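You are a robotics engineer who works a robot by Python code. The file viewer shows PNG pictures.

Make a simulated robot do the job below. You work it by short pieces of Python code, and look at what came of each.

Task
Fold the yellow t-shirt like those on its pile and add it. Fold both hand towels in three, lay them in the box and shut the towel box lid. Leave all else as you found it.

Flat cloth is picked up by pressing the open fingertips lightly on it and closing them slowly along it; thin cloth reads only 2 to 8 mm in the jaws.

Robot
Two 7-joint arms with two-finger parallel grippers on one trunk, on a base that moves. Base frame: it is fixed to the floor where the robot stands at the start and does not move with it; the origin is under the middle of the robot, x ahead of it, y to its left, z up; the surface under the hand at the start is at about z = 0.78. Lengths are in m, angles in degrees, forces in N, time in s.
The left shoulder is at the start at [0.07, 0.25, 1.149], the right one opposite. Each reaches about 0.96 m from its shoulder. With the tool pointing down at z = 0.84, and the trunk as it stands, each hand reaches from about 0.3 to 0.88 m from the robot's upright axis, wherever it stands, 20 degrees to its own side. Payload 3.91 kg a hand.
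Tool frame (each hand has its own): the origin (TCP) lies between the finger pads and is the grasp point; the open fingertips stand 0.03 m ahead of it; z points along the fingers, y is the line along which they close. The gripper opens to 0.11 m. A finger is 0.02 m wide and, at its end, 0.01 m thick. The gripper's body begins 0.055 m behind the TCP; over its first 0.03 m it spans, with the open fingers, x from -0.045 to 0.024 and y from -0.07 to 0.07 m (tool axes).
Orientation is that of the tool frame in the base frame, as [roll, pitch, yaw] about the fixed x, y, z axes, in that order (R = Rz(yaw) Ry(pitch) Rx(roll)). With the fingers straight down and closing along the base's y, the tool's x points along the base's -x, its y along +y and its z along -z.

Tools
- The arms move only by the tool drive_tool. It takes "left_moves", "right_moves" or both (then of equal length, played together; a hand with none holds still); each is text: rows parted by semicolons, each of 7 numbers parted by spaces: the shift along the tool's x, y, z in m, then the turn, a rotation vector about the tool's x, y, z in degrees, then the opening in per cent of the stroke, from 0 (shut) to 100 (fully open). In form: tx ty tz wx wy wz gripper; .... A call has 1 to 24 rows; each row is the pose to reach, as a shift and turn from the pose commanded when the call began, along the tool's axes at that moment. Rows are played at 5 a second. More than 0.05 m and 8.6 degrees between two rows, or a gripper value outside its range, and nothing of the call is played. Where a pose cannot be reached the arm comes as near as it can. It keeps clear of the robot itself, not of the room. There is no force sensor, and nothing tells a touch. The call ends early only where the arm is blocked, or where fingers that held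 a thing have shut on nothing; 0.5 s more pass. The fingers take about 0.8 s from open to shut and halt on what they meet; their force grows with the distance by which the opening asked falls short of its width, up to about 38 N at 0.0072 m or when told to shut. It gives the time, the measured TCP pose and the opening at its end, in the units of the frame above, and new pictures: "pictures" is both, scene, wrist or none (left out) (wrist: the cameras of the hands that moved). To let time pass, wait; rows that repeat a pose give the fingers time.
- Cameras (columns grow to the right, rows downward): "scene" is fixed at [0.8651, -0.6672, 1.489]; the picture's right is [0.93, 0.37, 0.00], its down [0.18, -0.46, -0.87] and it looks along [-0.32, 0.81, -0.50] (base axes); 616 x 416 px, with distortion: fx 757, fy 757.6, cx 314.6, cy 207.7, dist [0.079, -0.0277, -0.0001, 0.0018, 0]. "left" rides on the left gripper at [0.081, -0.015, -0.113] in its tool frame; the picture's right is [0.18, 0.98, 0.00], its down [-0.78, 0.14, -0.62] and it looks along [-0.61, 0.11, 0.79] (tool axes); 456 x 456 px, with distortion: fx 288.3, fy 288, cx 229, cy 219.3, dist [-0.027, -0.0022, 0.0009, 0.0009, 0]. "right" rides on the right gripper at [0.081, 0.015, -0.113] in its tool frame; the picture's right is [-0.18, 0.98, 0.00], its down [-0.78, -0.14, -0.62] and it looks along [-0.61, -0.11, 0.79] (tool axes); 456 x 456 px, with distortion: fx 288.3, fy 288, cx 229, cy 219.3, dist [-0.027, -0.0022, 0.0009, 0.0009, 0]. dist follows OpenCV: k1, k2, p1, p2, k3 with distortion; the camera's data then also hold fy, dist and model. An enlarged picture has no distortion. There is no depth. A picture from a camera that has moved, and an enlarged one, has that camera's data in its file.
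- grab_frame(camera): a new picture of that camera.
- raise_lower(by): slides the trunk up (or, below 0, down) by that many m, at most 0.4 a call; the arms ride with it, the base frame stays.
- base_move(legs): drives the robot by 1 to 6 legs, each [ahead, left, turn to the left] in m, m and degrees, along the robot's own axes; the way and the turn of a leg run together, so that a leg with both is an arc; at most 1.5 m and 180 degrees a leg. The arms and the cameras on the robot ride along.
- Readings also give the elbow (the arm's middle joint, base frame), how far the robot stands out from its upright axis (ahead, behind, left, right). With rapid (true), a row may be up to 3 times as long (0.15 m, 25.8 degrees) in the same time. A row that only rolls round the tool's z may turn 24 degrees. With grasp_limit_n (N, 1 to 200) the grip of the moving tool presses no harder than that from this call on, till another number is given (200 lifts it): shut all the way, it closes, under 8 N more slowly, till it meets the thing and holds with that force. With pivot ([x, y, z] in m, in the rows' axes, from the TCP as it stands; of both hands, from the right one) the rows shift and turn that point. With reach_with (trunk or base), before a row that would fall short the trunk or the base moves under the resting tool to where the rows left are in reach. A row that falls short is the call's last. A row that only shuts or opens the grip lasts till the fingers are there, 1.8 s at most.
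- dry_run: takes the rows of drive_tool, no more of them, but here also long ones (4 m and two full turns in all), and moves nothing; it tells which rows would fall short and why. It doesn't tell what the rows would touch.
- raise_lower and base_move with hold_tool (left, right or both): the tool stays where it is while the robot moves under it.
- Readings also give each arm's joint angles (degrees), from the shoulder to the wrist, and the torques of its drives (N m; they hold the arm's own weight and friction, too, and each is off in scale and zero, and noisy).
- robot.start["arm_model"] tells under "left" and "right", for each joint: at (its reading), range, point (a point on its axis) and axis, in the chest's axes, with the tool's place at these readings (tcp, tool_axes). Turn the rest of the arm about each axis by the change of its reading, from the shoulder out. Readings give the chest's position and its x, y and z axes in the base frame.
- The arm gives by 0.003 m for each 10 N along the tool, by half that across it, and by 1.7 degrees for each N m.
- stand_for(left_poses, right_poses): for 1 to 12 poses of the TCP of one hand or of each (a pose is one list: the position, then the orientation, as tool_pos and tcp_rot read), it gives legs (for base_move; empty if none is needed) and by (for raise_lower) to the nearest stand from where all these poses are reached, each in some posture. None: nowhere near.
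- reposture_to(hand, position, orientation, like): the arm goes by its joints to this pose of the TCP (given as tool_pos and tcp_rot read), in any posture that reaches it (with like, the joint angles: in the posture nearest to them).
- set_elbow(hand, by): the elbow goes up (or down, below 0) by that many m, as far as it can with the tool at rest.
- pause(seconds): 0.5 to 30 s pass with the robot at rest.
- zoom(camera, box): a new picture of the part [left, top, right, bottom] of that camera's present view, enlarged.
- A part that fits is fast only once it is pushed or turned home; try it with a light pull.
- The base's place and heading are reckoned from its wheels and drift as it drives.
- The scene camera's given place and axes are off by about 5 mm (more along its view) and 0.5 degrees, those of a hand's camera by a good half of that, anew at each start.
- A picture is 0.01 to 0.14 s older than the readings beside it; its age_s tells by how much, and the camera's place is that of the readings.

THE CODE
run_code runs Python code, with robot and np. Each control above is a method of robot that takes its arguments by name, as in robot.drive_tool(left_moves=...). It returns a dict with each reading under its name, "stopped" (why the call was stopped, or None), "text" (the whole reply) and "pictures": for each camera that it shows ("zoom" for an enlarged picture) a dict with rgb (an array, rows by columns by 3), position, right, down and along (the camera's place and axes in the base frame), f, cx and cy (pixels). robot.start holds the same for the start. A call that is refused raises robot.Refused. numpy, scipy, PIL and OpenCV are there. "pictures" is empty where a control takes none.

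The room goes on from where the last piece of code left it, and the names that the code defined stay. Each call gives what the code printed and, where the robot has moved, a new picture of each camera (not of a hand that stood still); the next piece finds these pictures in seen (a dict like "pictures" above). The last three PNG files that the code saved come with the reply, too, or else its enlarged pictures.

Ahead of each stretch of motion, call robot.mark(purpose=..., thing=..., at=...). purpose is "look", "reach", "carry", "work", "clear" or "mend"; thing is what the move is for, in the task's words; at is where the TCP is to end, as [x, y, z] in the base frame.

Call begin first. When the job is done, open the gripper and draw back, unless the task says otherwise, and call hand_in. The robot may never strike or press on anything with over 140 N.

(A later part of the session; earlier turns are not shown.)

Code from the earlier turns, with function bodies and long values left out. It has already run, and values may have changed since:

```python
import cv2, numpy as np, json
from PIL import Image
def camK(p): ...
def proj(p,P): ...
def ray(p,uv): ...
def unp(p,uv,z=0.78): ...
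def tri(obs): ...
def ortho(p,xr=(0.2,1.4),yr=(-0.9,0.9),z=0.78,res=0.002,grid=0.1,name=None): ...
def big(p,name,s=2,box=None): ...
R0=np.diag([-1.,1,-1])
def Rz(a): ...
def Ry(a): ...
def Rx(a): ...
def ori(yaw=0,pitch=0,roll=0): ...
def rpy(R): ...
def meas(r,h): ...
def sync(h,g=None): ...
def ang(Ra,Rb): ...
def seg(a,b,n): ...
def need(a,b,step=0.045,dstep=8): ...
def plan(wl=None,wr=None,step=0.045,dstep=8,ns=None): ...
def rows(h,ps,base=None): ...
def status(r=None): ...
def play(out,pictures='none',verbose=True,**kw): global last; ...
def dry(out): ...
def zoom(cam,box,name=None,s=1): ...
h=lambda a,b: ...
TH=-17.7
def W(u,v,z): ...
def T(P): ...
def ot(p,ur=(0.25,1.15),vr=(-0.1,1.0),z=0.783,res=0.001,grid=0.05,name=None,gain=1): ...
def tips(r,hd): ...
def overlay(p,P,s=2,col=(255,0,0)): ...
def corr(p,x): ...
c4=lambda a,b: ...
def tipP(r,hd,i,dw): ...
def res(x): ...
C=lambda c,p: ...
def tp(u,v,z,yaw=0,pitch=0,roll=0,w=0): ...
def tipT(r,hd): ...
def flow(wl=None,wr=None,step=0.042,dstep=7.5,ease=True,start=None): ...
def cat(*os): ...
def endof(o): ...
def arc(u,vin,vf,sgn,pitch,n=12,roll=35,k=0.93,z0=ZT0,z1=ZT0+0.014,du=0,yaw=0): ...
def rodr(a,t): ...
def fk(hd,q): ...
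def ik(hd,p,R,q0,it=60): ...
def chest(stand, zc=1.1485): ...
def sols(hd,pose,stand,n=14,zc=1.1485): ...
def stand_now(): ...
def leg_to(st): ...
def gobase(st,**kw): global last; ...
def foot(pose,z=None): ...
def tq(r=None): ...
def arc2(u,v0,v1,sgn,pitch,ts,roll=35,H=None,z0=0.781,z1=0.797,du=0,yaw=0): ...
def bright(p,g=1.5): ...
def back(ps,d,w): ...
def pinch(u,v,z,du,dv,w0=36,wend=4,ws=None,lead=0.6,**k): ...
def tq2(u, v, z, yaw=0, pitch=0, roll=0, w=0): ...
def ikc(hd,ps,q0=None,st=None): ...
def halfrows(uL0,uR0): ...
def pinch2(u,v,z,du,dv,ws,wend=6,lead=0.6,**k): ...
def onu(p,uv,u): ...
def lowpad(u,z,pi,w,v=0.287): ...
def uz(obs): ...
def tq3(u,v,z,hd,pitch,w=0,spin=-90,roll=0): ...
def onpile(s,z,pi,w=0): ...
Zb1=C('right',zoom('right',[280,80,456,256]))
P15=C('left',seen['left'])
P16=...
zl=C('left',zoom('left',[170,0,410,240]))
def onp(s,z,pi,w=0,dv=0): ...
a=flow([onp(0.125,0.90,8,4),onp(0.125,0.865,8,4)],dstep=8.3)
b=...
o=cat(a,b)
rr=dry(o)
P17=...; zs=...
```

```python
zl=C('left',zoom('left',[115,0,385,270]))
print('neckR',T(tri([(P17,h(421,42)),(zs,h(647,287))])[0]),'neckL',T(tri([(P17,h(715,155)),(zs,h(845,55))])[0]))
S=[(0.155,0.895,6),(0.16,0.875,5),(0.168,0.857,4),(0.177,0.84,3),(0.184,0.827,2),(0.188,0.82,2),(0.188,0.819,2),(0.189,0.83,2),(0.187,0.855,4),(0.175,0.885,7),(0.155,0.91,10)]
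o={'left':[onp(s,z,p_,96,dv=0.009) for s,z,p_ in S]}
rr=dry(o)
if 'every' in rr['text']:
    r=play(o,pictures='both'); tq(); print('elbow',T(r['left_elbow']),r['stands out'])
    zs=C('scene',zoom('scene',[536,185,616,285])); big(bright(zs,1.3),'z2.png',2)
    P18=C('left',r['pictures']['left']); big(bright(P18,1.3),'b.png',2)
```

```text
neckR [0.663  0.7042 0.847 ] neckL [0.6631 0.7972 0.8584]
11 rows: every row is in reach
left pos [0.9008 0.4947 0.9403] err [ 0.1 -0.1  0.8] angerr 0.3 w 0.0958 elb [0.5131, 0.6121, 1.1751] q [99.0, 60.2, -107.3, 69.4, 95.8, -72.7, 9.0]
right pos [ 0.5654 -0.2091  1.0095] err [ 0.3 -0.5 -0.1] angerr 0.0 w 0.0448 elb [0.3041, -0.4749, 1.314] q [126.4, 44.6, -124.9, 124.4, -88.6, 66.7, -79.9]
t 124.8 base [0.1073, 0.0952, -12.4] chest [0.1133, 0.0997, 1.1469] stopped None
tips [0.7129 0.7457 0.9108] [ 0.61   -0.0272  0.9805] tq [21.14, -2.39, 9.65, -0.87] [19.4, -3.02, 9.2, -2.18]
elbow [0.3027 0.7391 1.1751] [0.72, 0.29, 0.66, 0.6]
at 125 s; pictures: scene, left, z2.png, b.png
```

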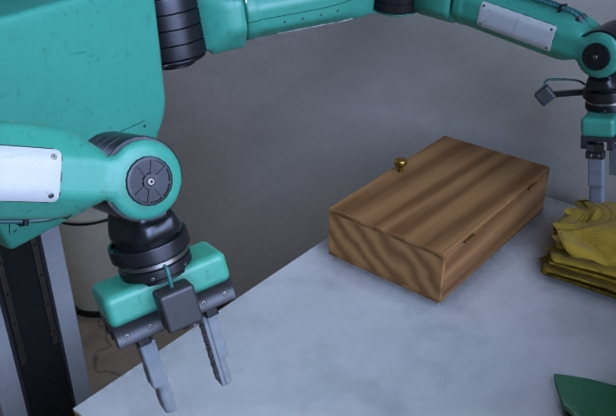

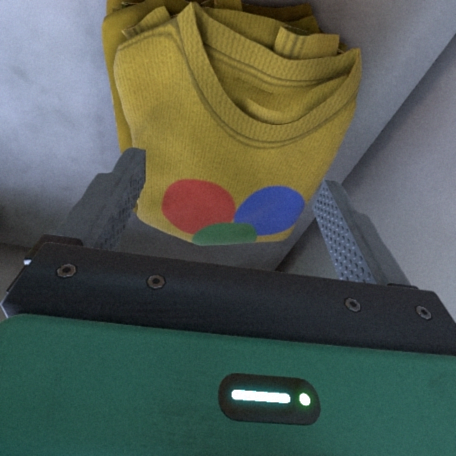

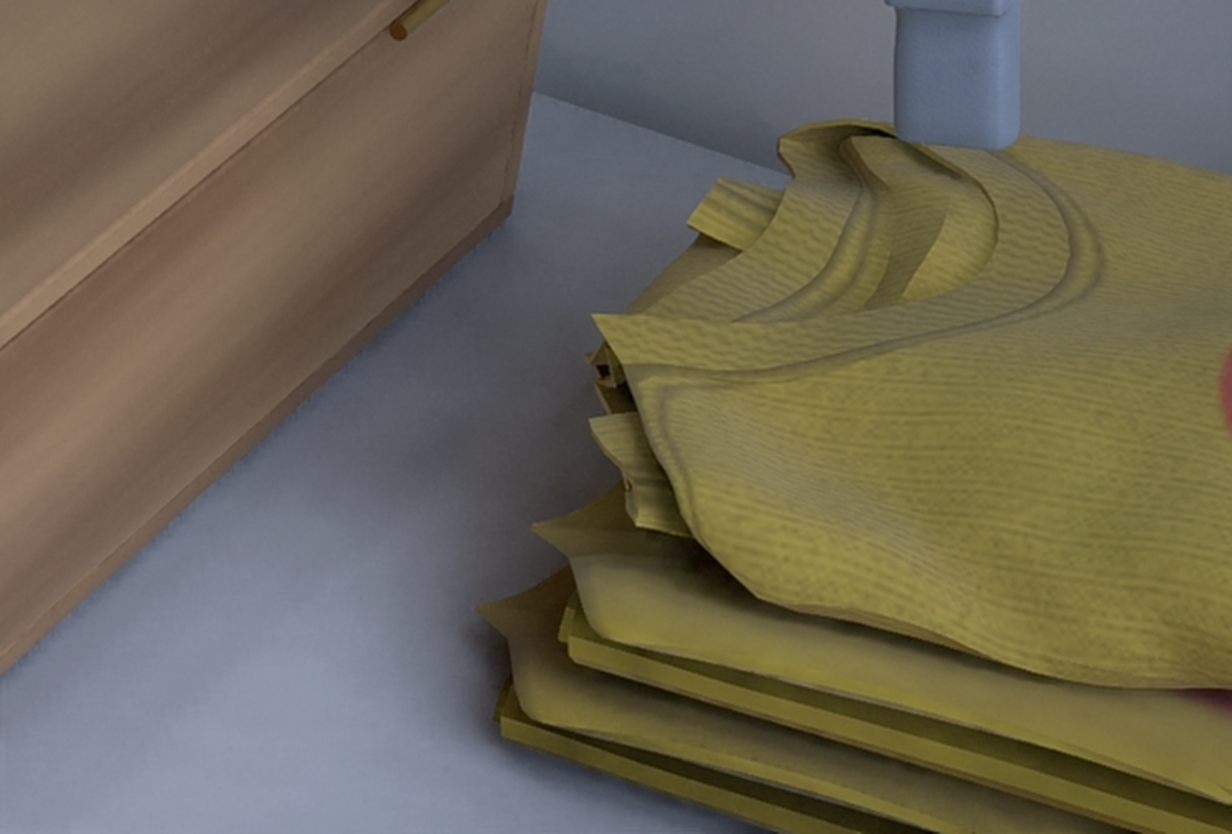

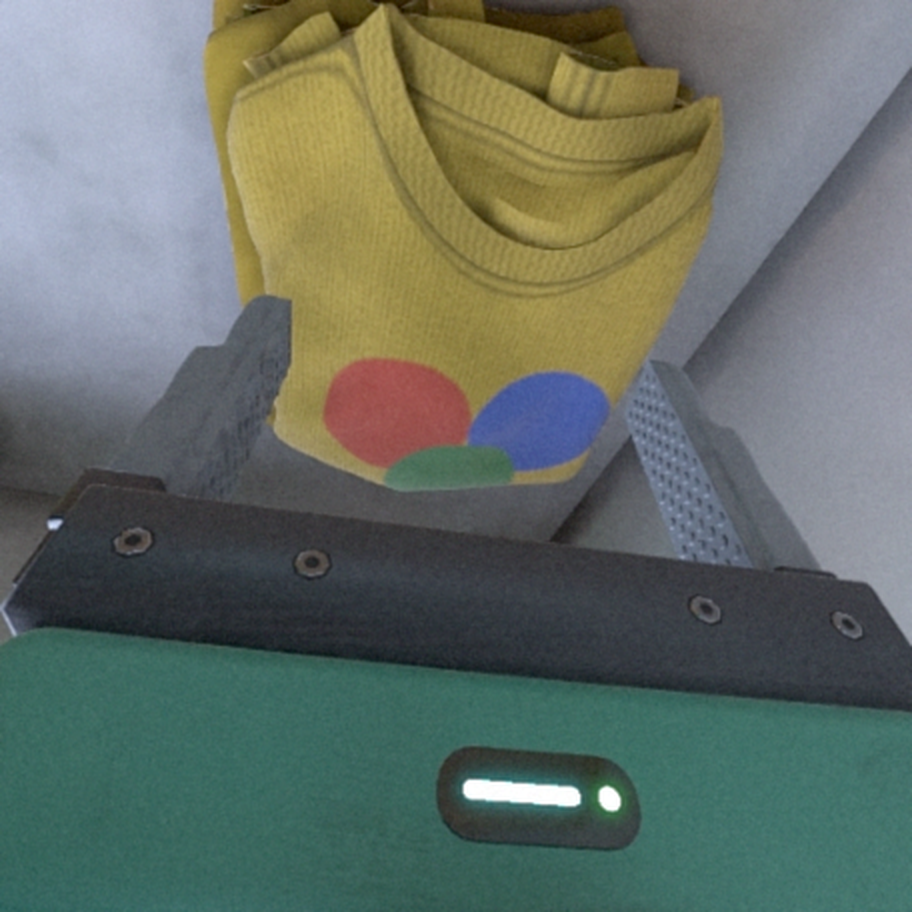

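```python
a=flow([onp(0.065,0.885,14,40),onp(0.052,0.86,15,36)])
b={'left':[onp(0.052,z,15,36) for z in (0.842,0.829,0.821,0.819,0.83,0.855)]}
c=flow([onp(0.07,0.90,14,50),onp(0.15,0.97,10,70)],start=endof(b),ease=False)
o=cat(a,b,c); rr=dry(o)
if 'every' in rr['text']:
    r=play(o,pictures='both'); tq()
    P19=C('left',r['pictures']['left']); zl19=C('left',zoom('left',[130,0,350,220])); big(bright(zl19,1.3),'b.png',2)
    zs=C('scene',zoom('scene',[536,185,616,285])); big(bright(zs,1.3),'z2.png',2)
```

```text
14 rows: every row is in reach
left pos [0.9034 0.4846 0.9992] err [ 0.5 -0.6 -0.3] angerr 0.2 w 0.0695 elb [0.5141, 0.6081, 1.1971] q [104.8, 59.2, -107.4, 69.3, 96.7, -78.3, 10.0]
right pos [ 0.5659 -0.209   1.0092] err [ 0.8 -0.4 -0.4] angerr 0.1 w 0.0448 elb [0.304, -0.4749, 1.3131] q [126.4, 44.6, -124.8, 124.3, -88.5, 66.8, -79.9]
t 128.2 base [0.1073, 0.0952, -12.4] chest [0.1137, 0.0997, 1.1462] stopped None
tips [0.7185 0.7369 0.9697] [ 0.6104 -0.027   0.9802] tq [21.18, -4.51, 9.57, -1.5] [19.46, -3.33, 8.96, -1.93]
at 128 s; pictures: scene, left, b.png, z2.png
```

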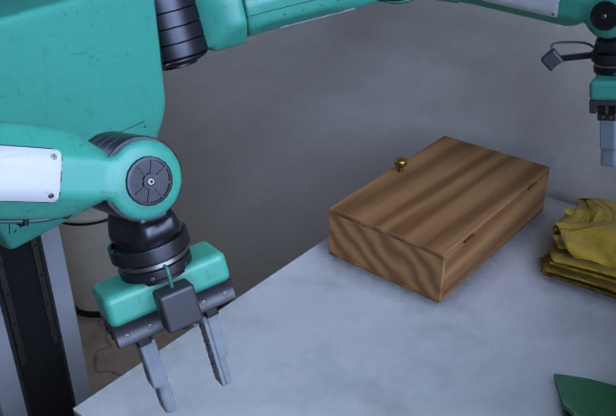

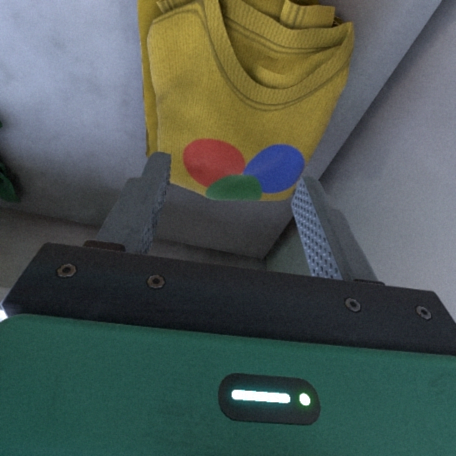

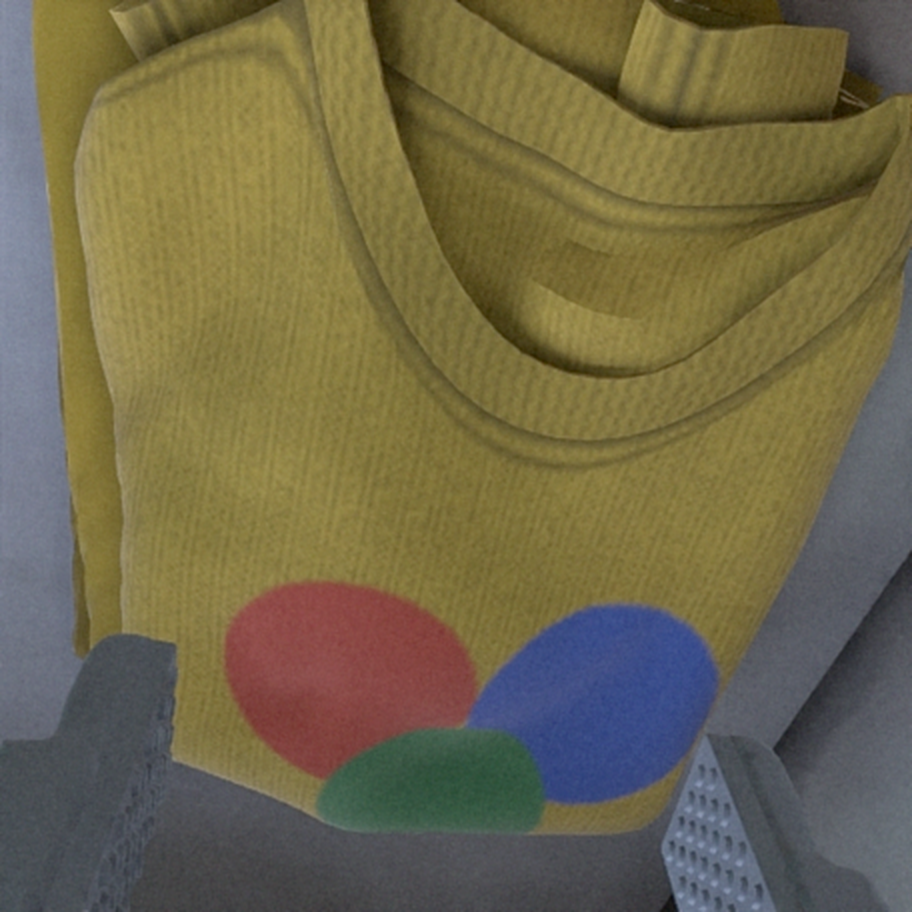

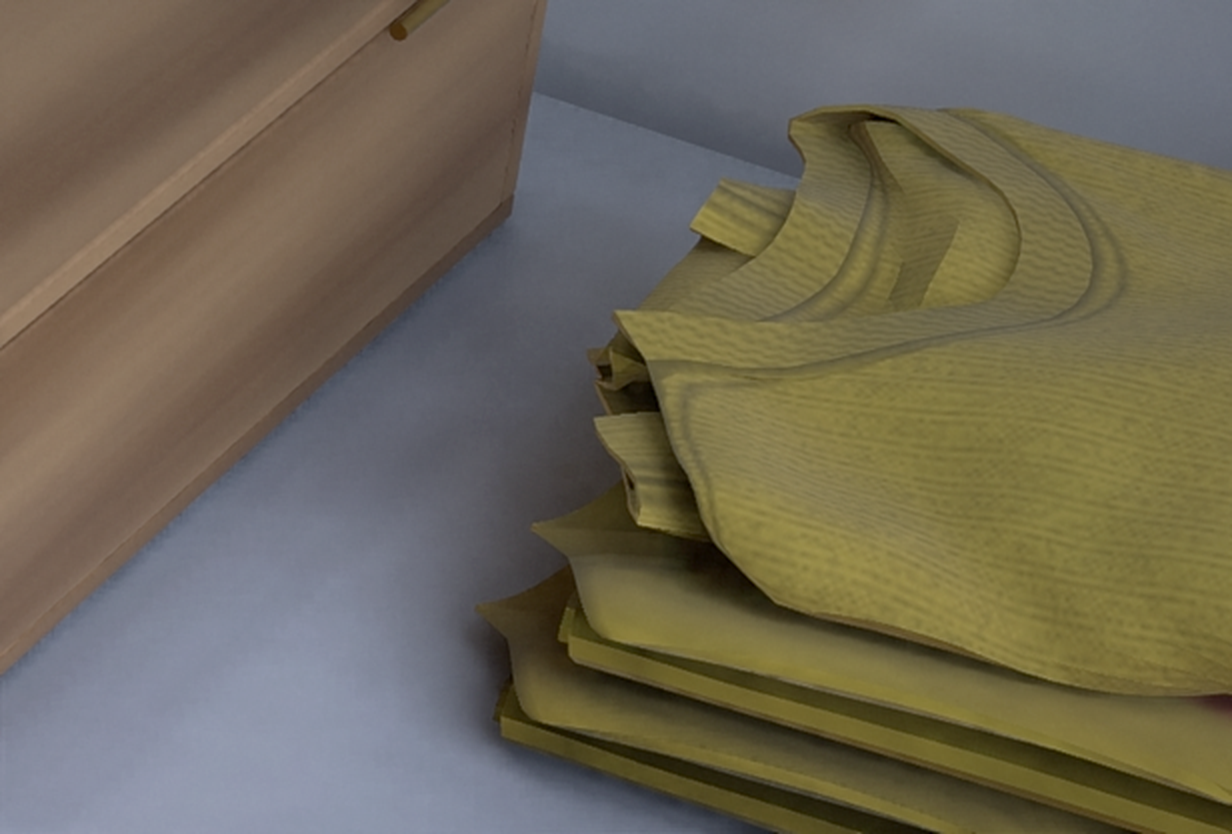

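```python
vwL=tq2(0.75,0.52,1.02,0,12,0,100); vwR=tq2(0.76,0.10,1.0,0,10,0,100)
o=flow([vwL],[vwR]); rr=dry(o)
if 'every' in rr['text']:
    robot.mark(purpose='reach',thing='hand towels',at=list(vwL[0]))
    r=play(o,pictures='both'); tq()
    P20={k:C(k,r['pictures'][k]) for k in r['pictures']}
    zl20=C('left',zoom('left',[286,10,456,180])); big(bright(zl20,1.3),'a.png',2)
    Zg2=C('left',zoom('left',[10,20,220,230])); big(bright(Zg2,1.7),'b.png',2)
    Zb2=C('right',zoom('right',[120,30,350,260])); big(bright(Zb2,1.7),'c.png',2)
```

```text
7 rows: every row is in reach
left pos [0.8668 0.2688 1.0495] err [ 0.1 -0.5  0.2] angerr 0.4 w 0.1007 elb [0.561, 0.541, 1.2321] q [108.0, 46.8, -104.3, 83.3, 96.1, -80.2, 30.6]
right pos [ 0.7494 -0.1362  1.0293] err [-0.1 -2.  -0.2] angerr 0.3 w 0.0996 elb [0.4349, -0.3611, 1.297] q [114.4, 21.3, -116.0, 85.0, -74.5, 71.6, -116.6]
t 131.1 base [0.1073, 0.0952, -12.4] chest [0.1141, 0.0999, 1.1476] stopped None
tips [0.7501 0.5196 1.0201] [0.7605 0.0982 0.9997] tq [23.04, -3.53, 10.4, -1.97] [27.15, 0.06, 10.06, -3.12]
at 131 s; pictures: scene, right, left, a.png, b.png, c.png
```

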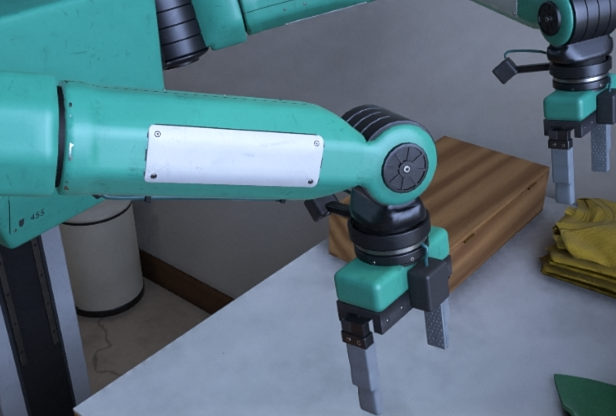

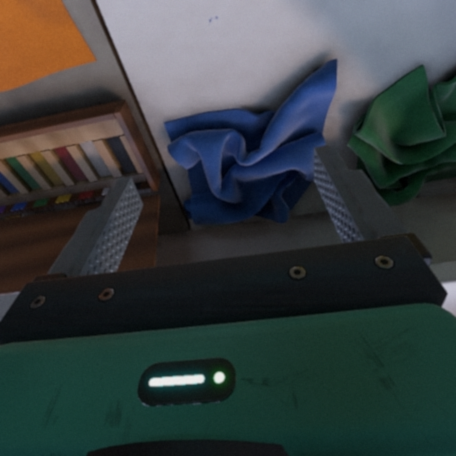

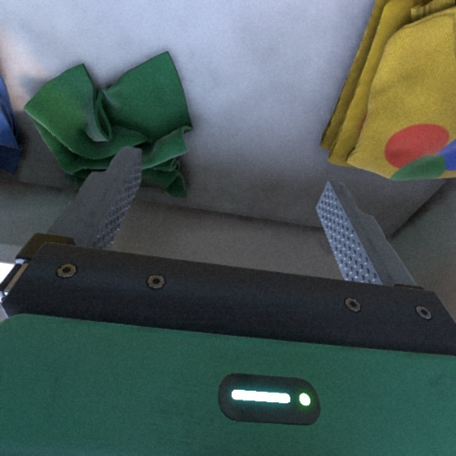

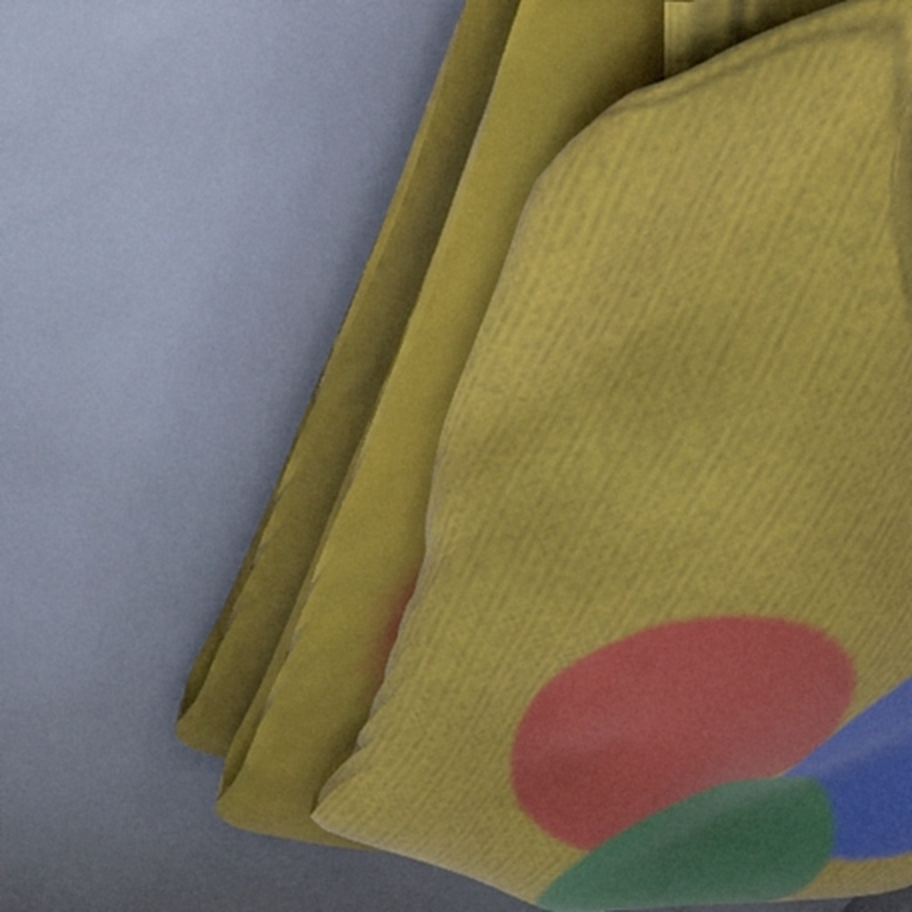

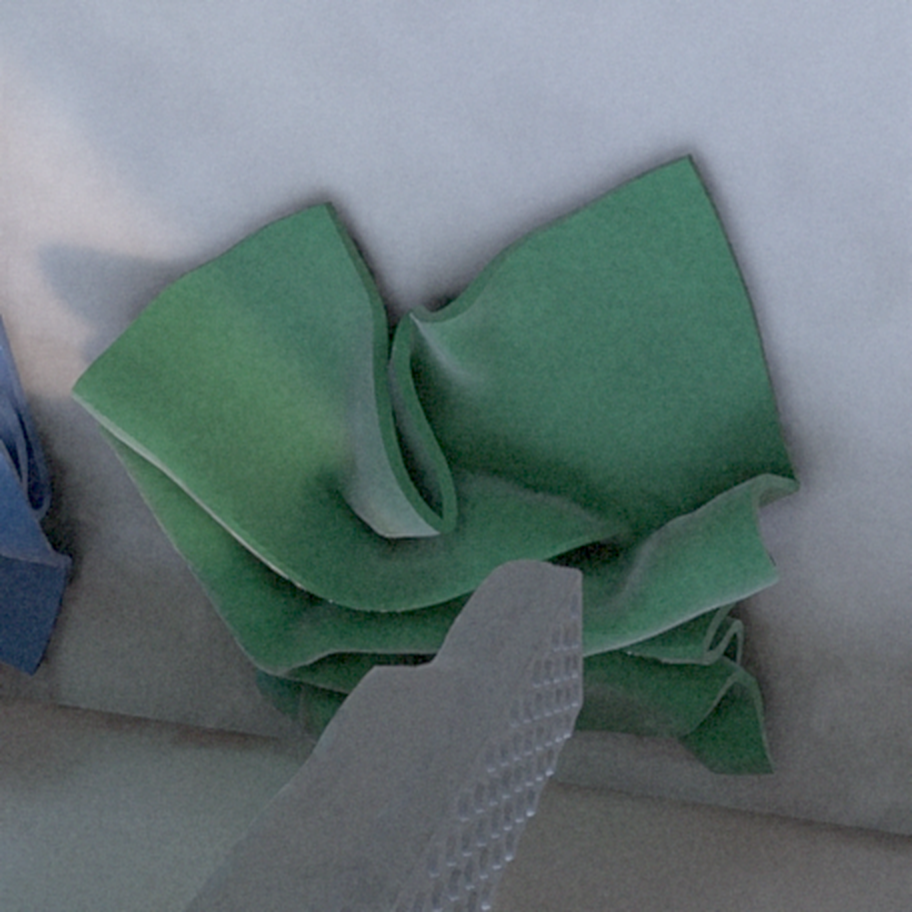

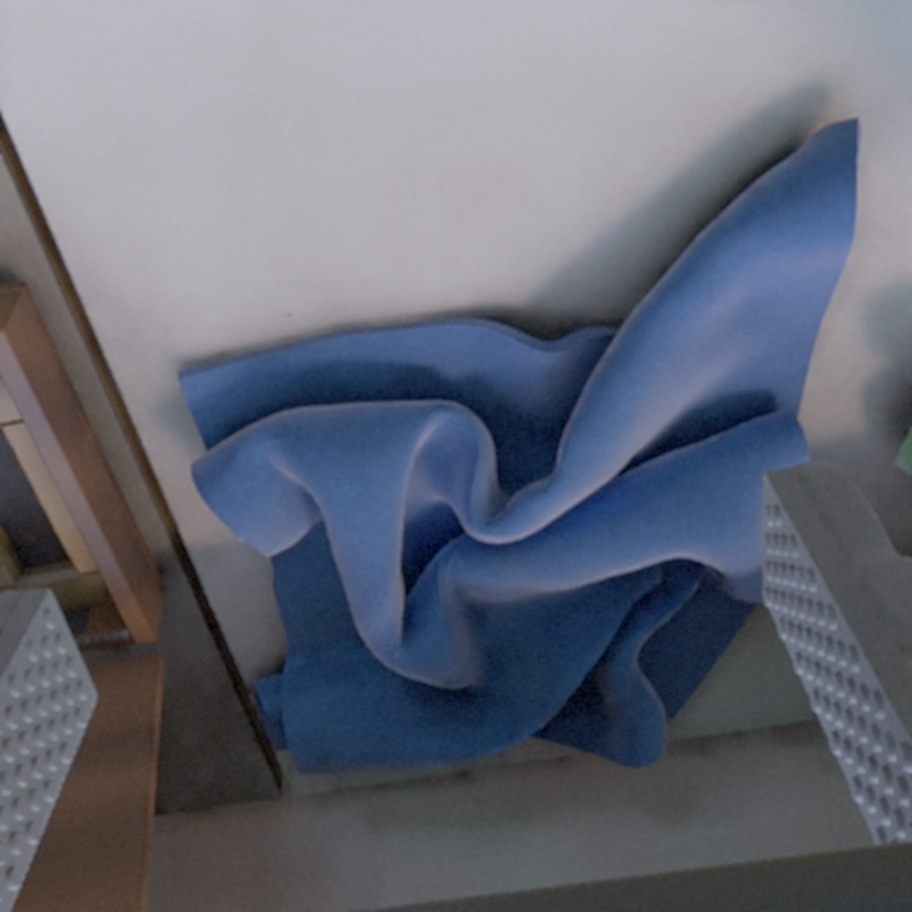

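```python
for n,a,b in [('junction',(467,728),(781,777)),('rg',(328,778),(588,849)),('bg',(543,800),(832,856)),('farR',(173,757),(313,818))]:
    X,e=tri([(zl19,h(*a)),(zl20,h(*b))]); print(n,T(X),e)
ot(P19,ur=(0.6,0.95),vr=(0.58,0.92),z=0.835,res=0.0005,name='a.png',gain=1.3)
zg3=C('right',zoom('right',[336,50,456,210])); big(bright(zg3,1.7),'b.png',2)
ot(P20['left'],ur=(0.72,1.08),vr=(0.15,0.55),z=0.785,res=0.0005,name='c.png',gain=1.6);
```

```text
junction [0.806  0.7703 0.8525] [0.0009, 0.0009]
rg [0.8323 0.7389 0.8552] [0.0009, 0.0009]
bg [0.8242 0.7988 0.8521] [0.0008, 0.0008]
farR [0.8659 0.6945 0.8199] [0.0027, 0.0027]
at 131 s; pictures: a.png, b.png, c.png
```

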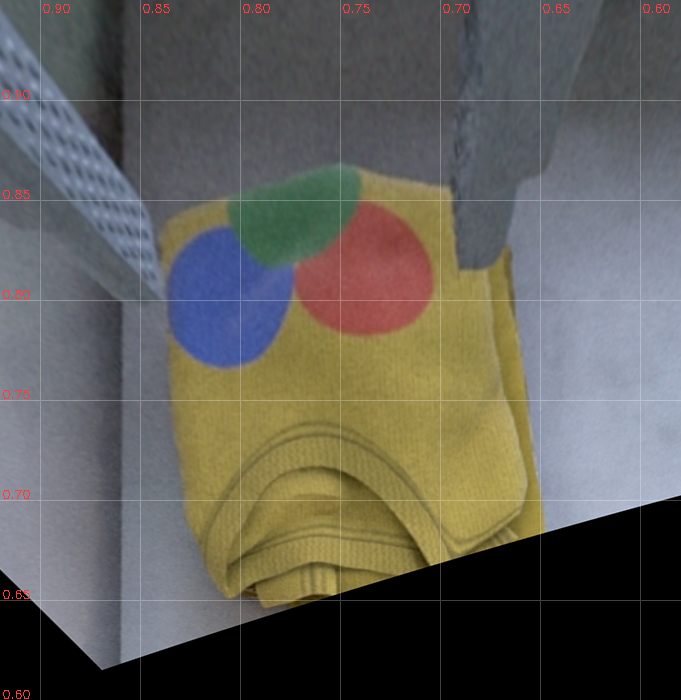

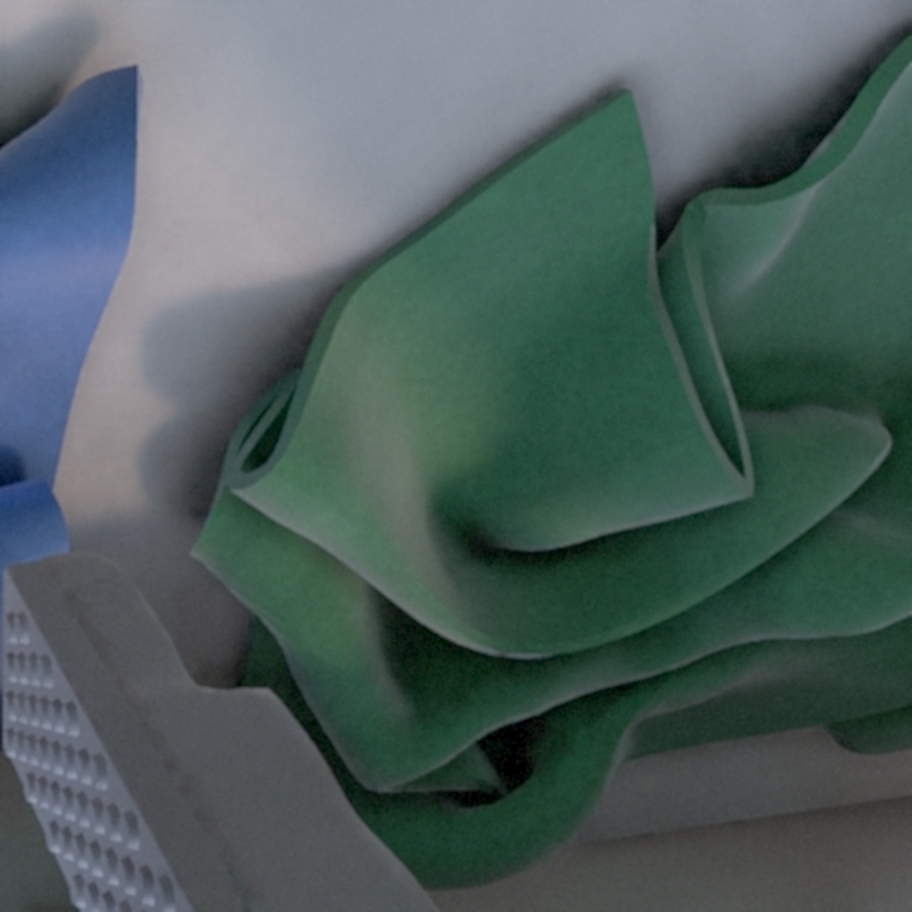

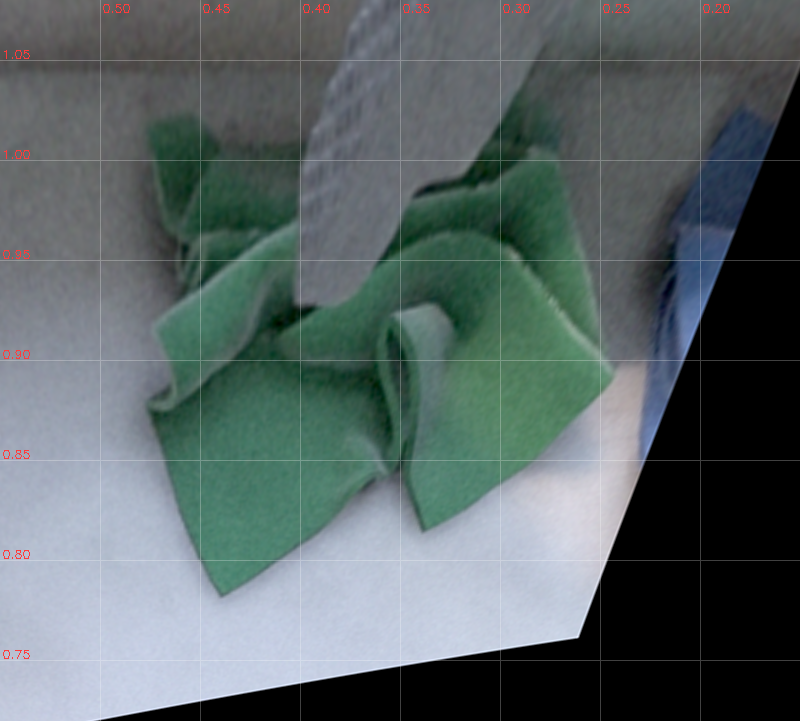

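```python
for n,a,b in [('G2',(329,205),(628,92)),('pleat top',(443,533),(750,495)),('pleat base',(411,313),(700,207)),('lobe',(72,393),(230,488)),('kink',(172,283),(345,288))]:
    X,e=tri([(Zg2,h(*a)),(zg3,h(*b))]); print(n,T(X),e,T(unp(zg3,h(*b),0.784)))
print('G1',T(unp(Zg2,h(690,156),0.784)),T(unp(Zg2,h(600,198),0.784)),T(unp(Zg2,h(735,265),0.784)))
for n,a,b in [('B1',(857,119),(686,77)),('dip',(497,541),(325,604)),('edge',(480,320),(262,385))]:
    X,e=tri([(Zb2,h(*a)),(Zb1,h(*b))]); print(n,T(X),e)
print('B2',T(unp(Zb2,h(180,375),0.784)))
def tq4(u,v,z,ax,w=0,pitch=0,roll=0,tilt=0):
    # ax: direction of the closing axis (tool y) from u; tilt: lean about the tool's x (+: finger at +y higher); pitch/roll: lean in table axes
    R=Rz(TH)@Ry(-pitch)@Rx(roll)@Rz(ax-90)@Rx(tilt)@R0; return [W(u,v,z)-0.03*R[:,2],R,w/1.1]
for hd,ps in [('right',tq4(0.836,0.327,0.78,-62,pitch=0)),('right',tq4(0.836,0.327,0.78,-62,pitch=10,roll=10)),('left',tq4(0.807,0.432,0.78,25)),('right',tq4(0.72,0.10,1.27,0,pitch=40)),('left',tq4(0.72,0.37,1.27,0,pitch=40))]:
    print(hd,[np.round(a,2) for a in ikc(hd,ps)])
```

```text
G2 [0.8213 0.3336 0.774 ] [0.0007, 0.0007] [0.8174 0.3276 0.784 ]
pleat top [0.9017 0.3668 0.8126] [0.0005, 0.0005] [0.9247 0.3899 0.784 ]
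pleat base [0.8473 0.3543 0.7788] [0.0008, 0.0008] [0.8454 0.351  0.784 ]
lobe [0.8842 0.2528 0.7992] [0.0013, 0.0013] [0.8963 0.2594 0.784 ]
kink [0.8533 0.2814 0.776 ] [0.0002, 0.0002] [0.8491 0.2777 0.784 ]
G1 [0.7825 0.4399 0.784 ] [0.7984 0.415  0.784 ] [0.8094 0.4533 0.784 ]
B1 [0.7902 0.2247 0.7911] [0.0003, 0.0003]
dip [0.8938 0.1059 0.8174] [0.0014, 0.0014]
edge [0.8332 0.1127 0.7803] [0.0001, 0.0001]
B2 [0.8308 0.0128 0.784 ]
right [array([ 77.66, -20.  , -90.08,  15.81, -97.41,  75.84,  13.79]), np.float64(0.04), array([0.51, 0.07, 1.07]), array([0.8 , 0.3 , 1.01])]
right [array([ 77.1 , -20.  , -93.31,  14.61, -92.9 ,  64.7 ,  11.4 ]), np.float64(0.0), array([0.51, 0.07, 1.07]), array([0.8 , 0.29, 0.99])]
left [array([  84.57,   24.09, -106.34,   53.66,   97.33,  -72.28,  -41.2 ]), np.float64(0.0), array([0.48, 0.56, 1.11]), array([0.81, 0.43, 1.  ])]
right [array([ 143.85,   21.28, -117.31,   94.96,  -79.14,   70.62,  -17.47]), np.float64(0.0), array([ 0.41, -0.23,  1.45]), array([0.58, 0.1 , 1.44])]
left [array([126.11,  40.66, -95.47,  96.66,  88.34, -79.69, -37.94]), np.float64(0.0), array([0.35, 0.64, 1.34]), array([0.58, 0.37, 1.44])]
at 131 s; pictures: none, as the robot has not moved
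```

```python
def tq5(u,v,z,ax,w=0,lean=0,tilt=0):
    # ax: closing axis from u; lean: fingers point towards ax+90 by this angle; tilt: +y finger higher (fingers point towards +y)
    R=Rz(TH+ax-90)@Ry(lean)@Rx(tilt)@R0; return [W(u,v,z)-0.03*R[:,2],R,w/1.1]
gL=dict(ax=30,lean=-18,tilt=3); gR=dict(ax=-63,lean=22,tilt=3)
cL=(0.809,0.430); cR=(0.8448,0.3196)
preL=tq5(*cL,0.84,w=38,**gL); preR=tq5(*cR,0.84,w=38,**gR)
print(T(preL[1][:,2]),T(preR[1][:,2]))
o=flow([tq5(0.79,0.46,0.93,45,50,-16,3),preL],[tq5(0.81,0.23,0.92,-25,50,15,5),preR],dstep=8.3)
dn={'left':[tq5(*cL,0.781,w=38,**gL)],'right':[tq5(*cR,0.781,w=38,**gR)]}
rr=dry(cat(o,dn))
```

```text
[ 0.1996 -0.2411 -0.9498] [ 0.3571  0.1232 -0.9259]
21 rows: every row is in reach
at 131 s; pictures: scene
```

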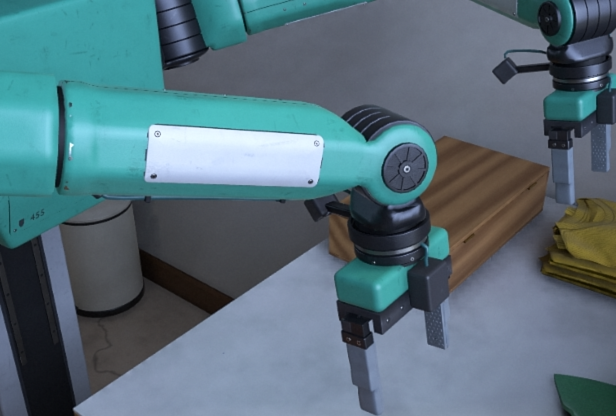

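```python
robot.mark(purpose='reach',thing='green hand towel',at=list(dn['left'][0][0]))
r=play(o,pictures='both'); tq()
P21={k:C(k,r['pictures'][k]) for k in r['pictures']}
Image.fromarray(overlay(bright(P21['left'],1.4),np.vstack([foot(preL,0.784),foot(preR,0.784)]))).save('a.png');Image.fromarray(overlay(bright(P21['right'],1.5),foot(preR,0.784))).save('b.png')
```

```text
left pos [0.8971 0.1719 0.8685] err [-0.8 -0.5  0. ] angerr 0.2 w 0.0376 elb [0.6049, 0.4729, 1.1309] q [87.6, 36.5, -100.9, 70.2, 99.6, -60.9, -33.6]
right pos [0.8911 0.0457 0.8681] err [ 0.5 -1.7  0.3] angerr 0.2 w 0.0391 elb [0.523, -0.154, 1.165] q [93.9, -10.9, -122.6, 44.8, -78.9, 52.7, 36.5]
t 135.5 base [0.1073, 0.0952, -12.4] chest [0.1146, 0.1002, 1.1488] stopped None
tips [0.8084 0.4294 0.84  ] [0.8458 0.3181 0.8403] tq [27.02, 0.88, 9.2, -0.31] [29.55, 0.34, 5.83, -4.16]
at 135 s; pictures: scene, right, left, a.png, b.png
```

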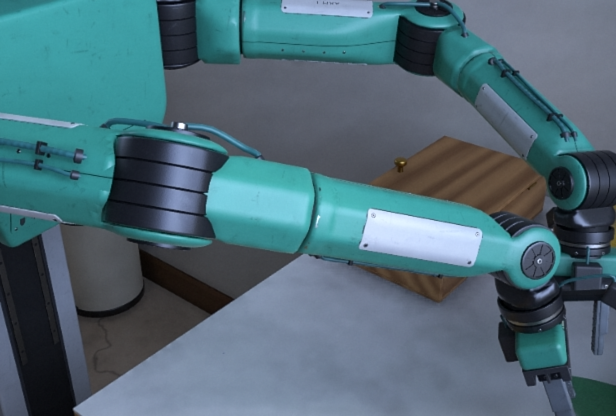

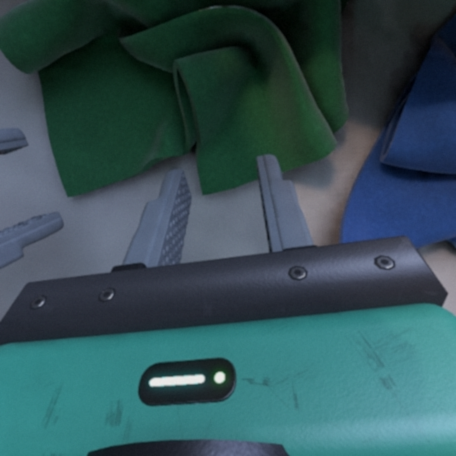

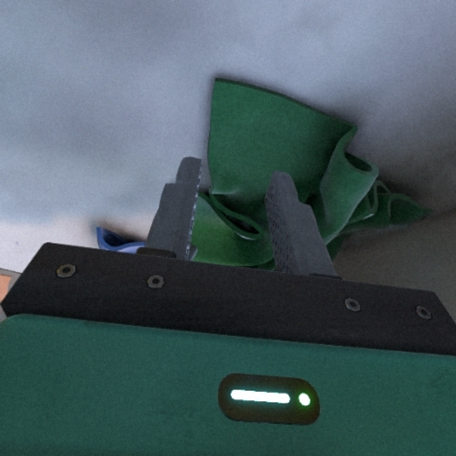

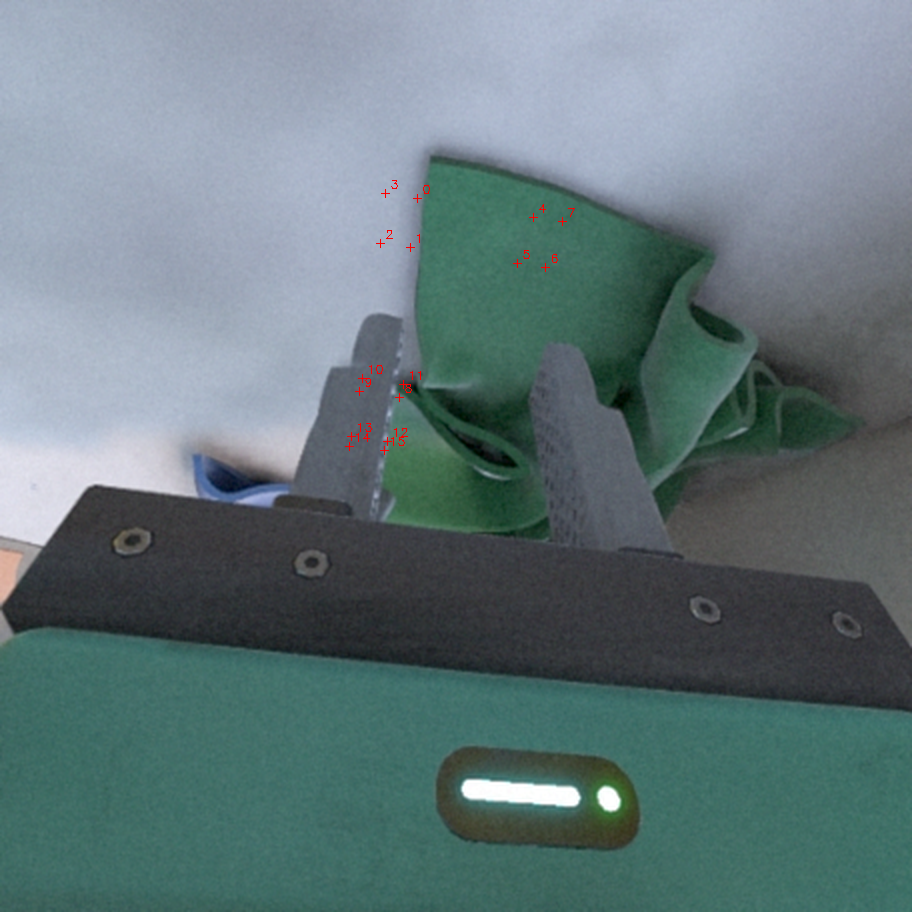

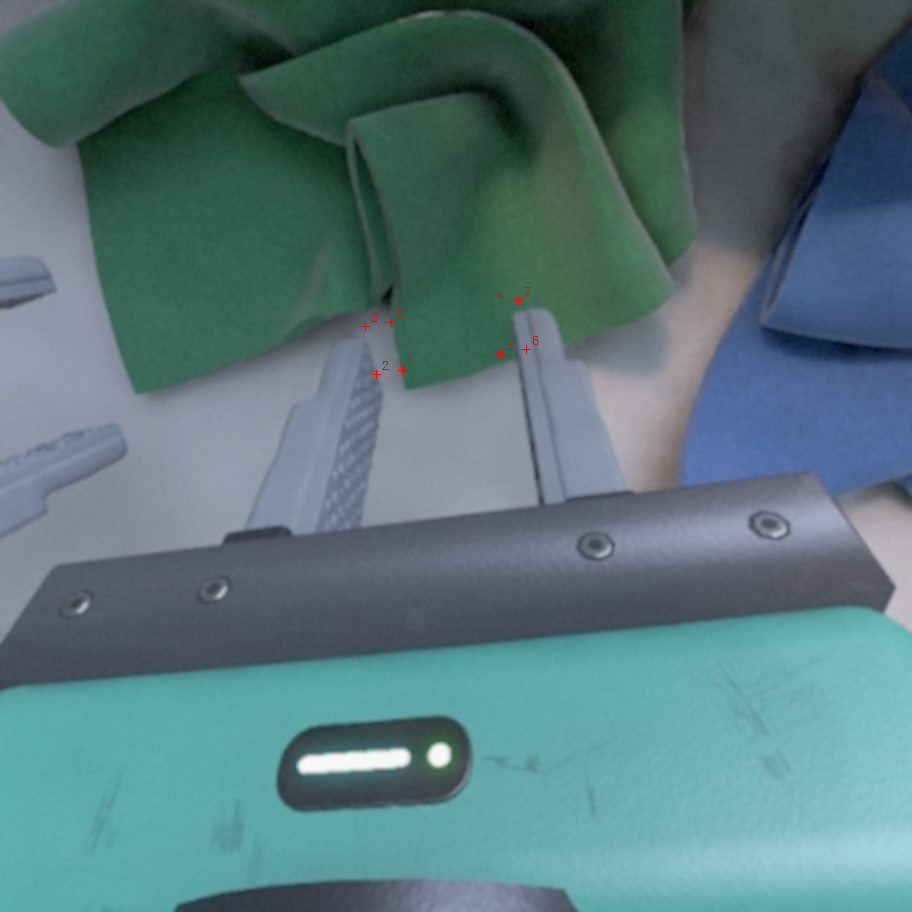

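```python
def pinch5(c,z,ws,sgn=1,wend=7,lead=0.6,**g):
    # sgn=+1: the finger at +y stays still
    d=np.array([np.cos(np.radians(g['ax'])),np.sin(np.radians(g['ax']))])*sgn; out=[]; w0=ws[0]
    for i,w in enumerate(ws):
        wn=ws[min(i+1,len(ws)-1)]; we=w+(wn-w)*lead*(i>0); s=(w0-max(we,wend))/2000
        out.append(tq5(c[0]+d[0]*s,c[1]+d[1]*s,z,w=w,**g))
    return out+[out[-1]]
cR=(0.850,0.3235); cL=(0.810,0.4305); ws=[40,33,27,21,15,8,0]
o={'left':[tq5(*cL,z,w=40,**gL) for z in (0.815,0.797,0.786)]+pinch5(cL,0.7805,ws,**gL),'right':[tq5(*cR,z,w=40,**gR) for z in (0.815,0.797,0.787)]+pinch5(cR,0.781,ws,**gR)}
rr=dry(o)
if 'every' in rr['text']:
    r=play(o,pictures='both'); tq()
    z=zoom('right',[130,70,310,250]); big(bright(z,1.6),'z2.png',2)
    z=zoom('left',[150,70,330,250]); big(bright(z,1.6),'z1.png',2)
```

```text
11 rows: every row is in reach
left pos [0.9148 0.1763 0.8112] err [-0.4  0.2  2.2] angerr 0.1 w 0.0046 elb [0.609, 0.4519, 1.096] q [82.2, 33.2, -100.4, 61.7, 100.6, -57.7, -39.8]
right pos [0.8997 0.0322 0.8116] err [ 0.2 -1.   2.8] angerr 0.3 w 0.0065 elb [0.5209, -0.146, 1.11] q [86.0, -12.0, -119.9, 36.5, -82.8, 51.7, 31.5]
t 142.8 base [0.1073, 0.0952, -12.4] chest [0.113, 0.1008, 1.1468] stopped None
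tips [0.8239 0.4388 0.7827] [0.8579 0.3079 0.7838] tq [24.7, 0.99, 7.33, -0.59] [25.9, 0.47, 3.3, -2.77]
at 143 s; pictures: scene, right, left, z2.png, z1.png
```

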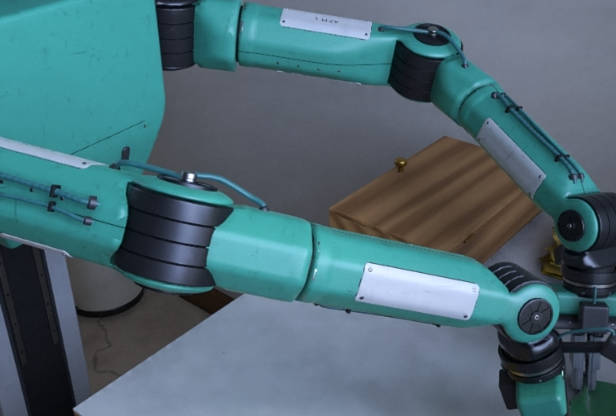

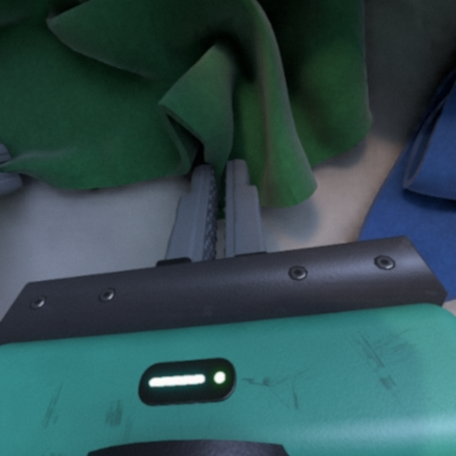

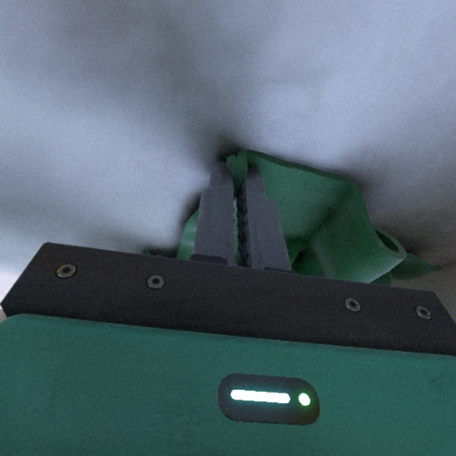

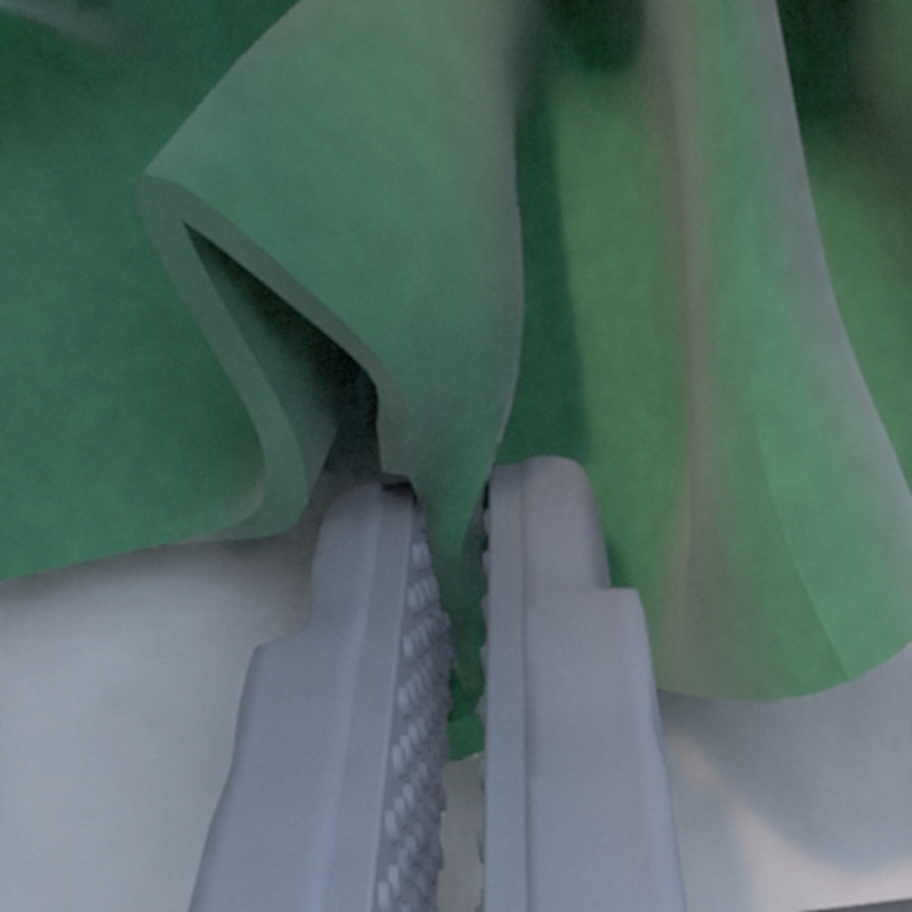

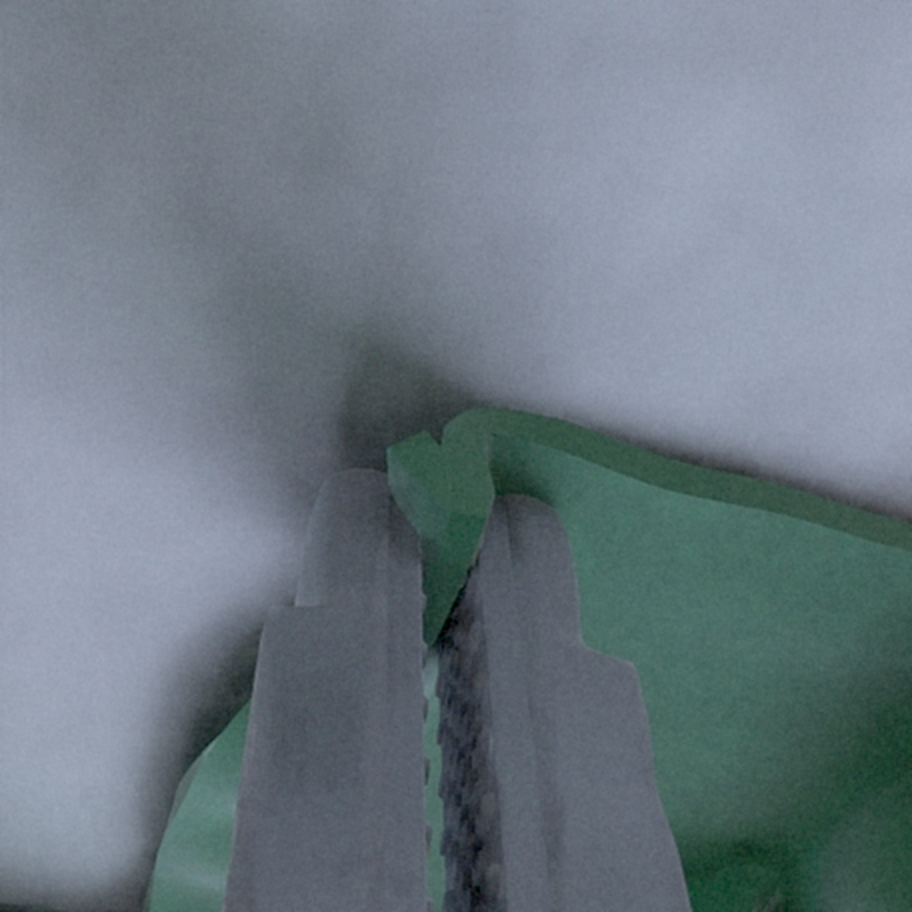

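```python
o=flow([tq5(0.81,0.445,0.84,24,0,-14,5),tq5(0.78,0.44,0.98,8,0,-6,12),tq5(0.74,0.42,1.16,0,0,0,22),tq5(0.68,0.38,1.30,0,0,0,30)],
       [tq5(0.84,0.295,0.84,-48,0,20,6),tq5(0.785,0.25,0.98,-14,0,8,14),tq5(0.74,0.22,1.16,0,0,0,24),tq5(0.68,0.175,1.30,0,0,0,30)],step=0.04)
rr=dry(o)
if 'every' in rr['text']:
    robot.mark(purpose='work',thing='green hand towel',at=list(o['left'][-1][0]))
    r=play(o,pictures='both'); tq(); print('elbow',T(r['left_elbow']))
    P22={k:C(k,r['pictures'][k]) for k in r['pictures']}
    big(bright(P22['scene'],1.3),'a.png',2); big(bright(P22['left'],1.4),'b.png',2)
```

```text
17 rows: every row is in reach
left pos [0.7484 0.1591 1.3257] err [-0.7 -0.7 -0.3] angerr 0.2 w 0.0042 elb [0.528, 0.5059, 1.35] q [129.1, 39.3, -91.5, 92.3, 98.8, -92.0, -41.2]
right pos [ 0.6862 -0.0369  1.3259] err [-0.5 -1.4 -0.1] angerr 0.3 w 0.0038 elb [0.3638, -0.2959, 1.4359] q [138.0, 14.4, -102.6, 83.5, -72.6, 86.9, -19.2]
t 147.3 base [0.1073, 0.0952, -12.4] chest [0.1133, 0.1001, 1.1471] stopped None
tips [0.6795 0.3791 1.2997] [0.6798 0.1734 1.2998] tq [19.97, -3.63, 9.08, -4.08] [21.51, 1.81, 8.14, -5.55]
elbow [0.3492 0.6425 1.35  ]
at 148 s; pictures: scene, right, left, a.png, b.png
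```

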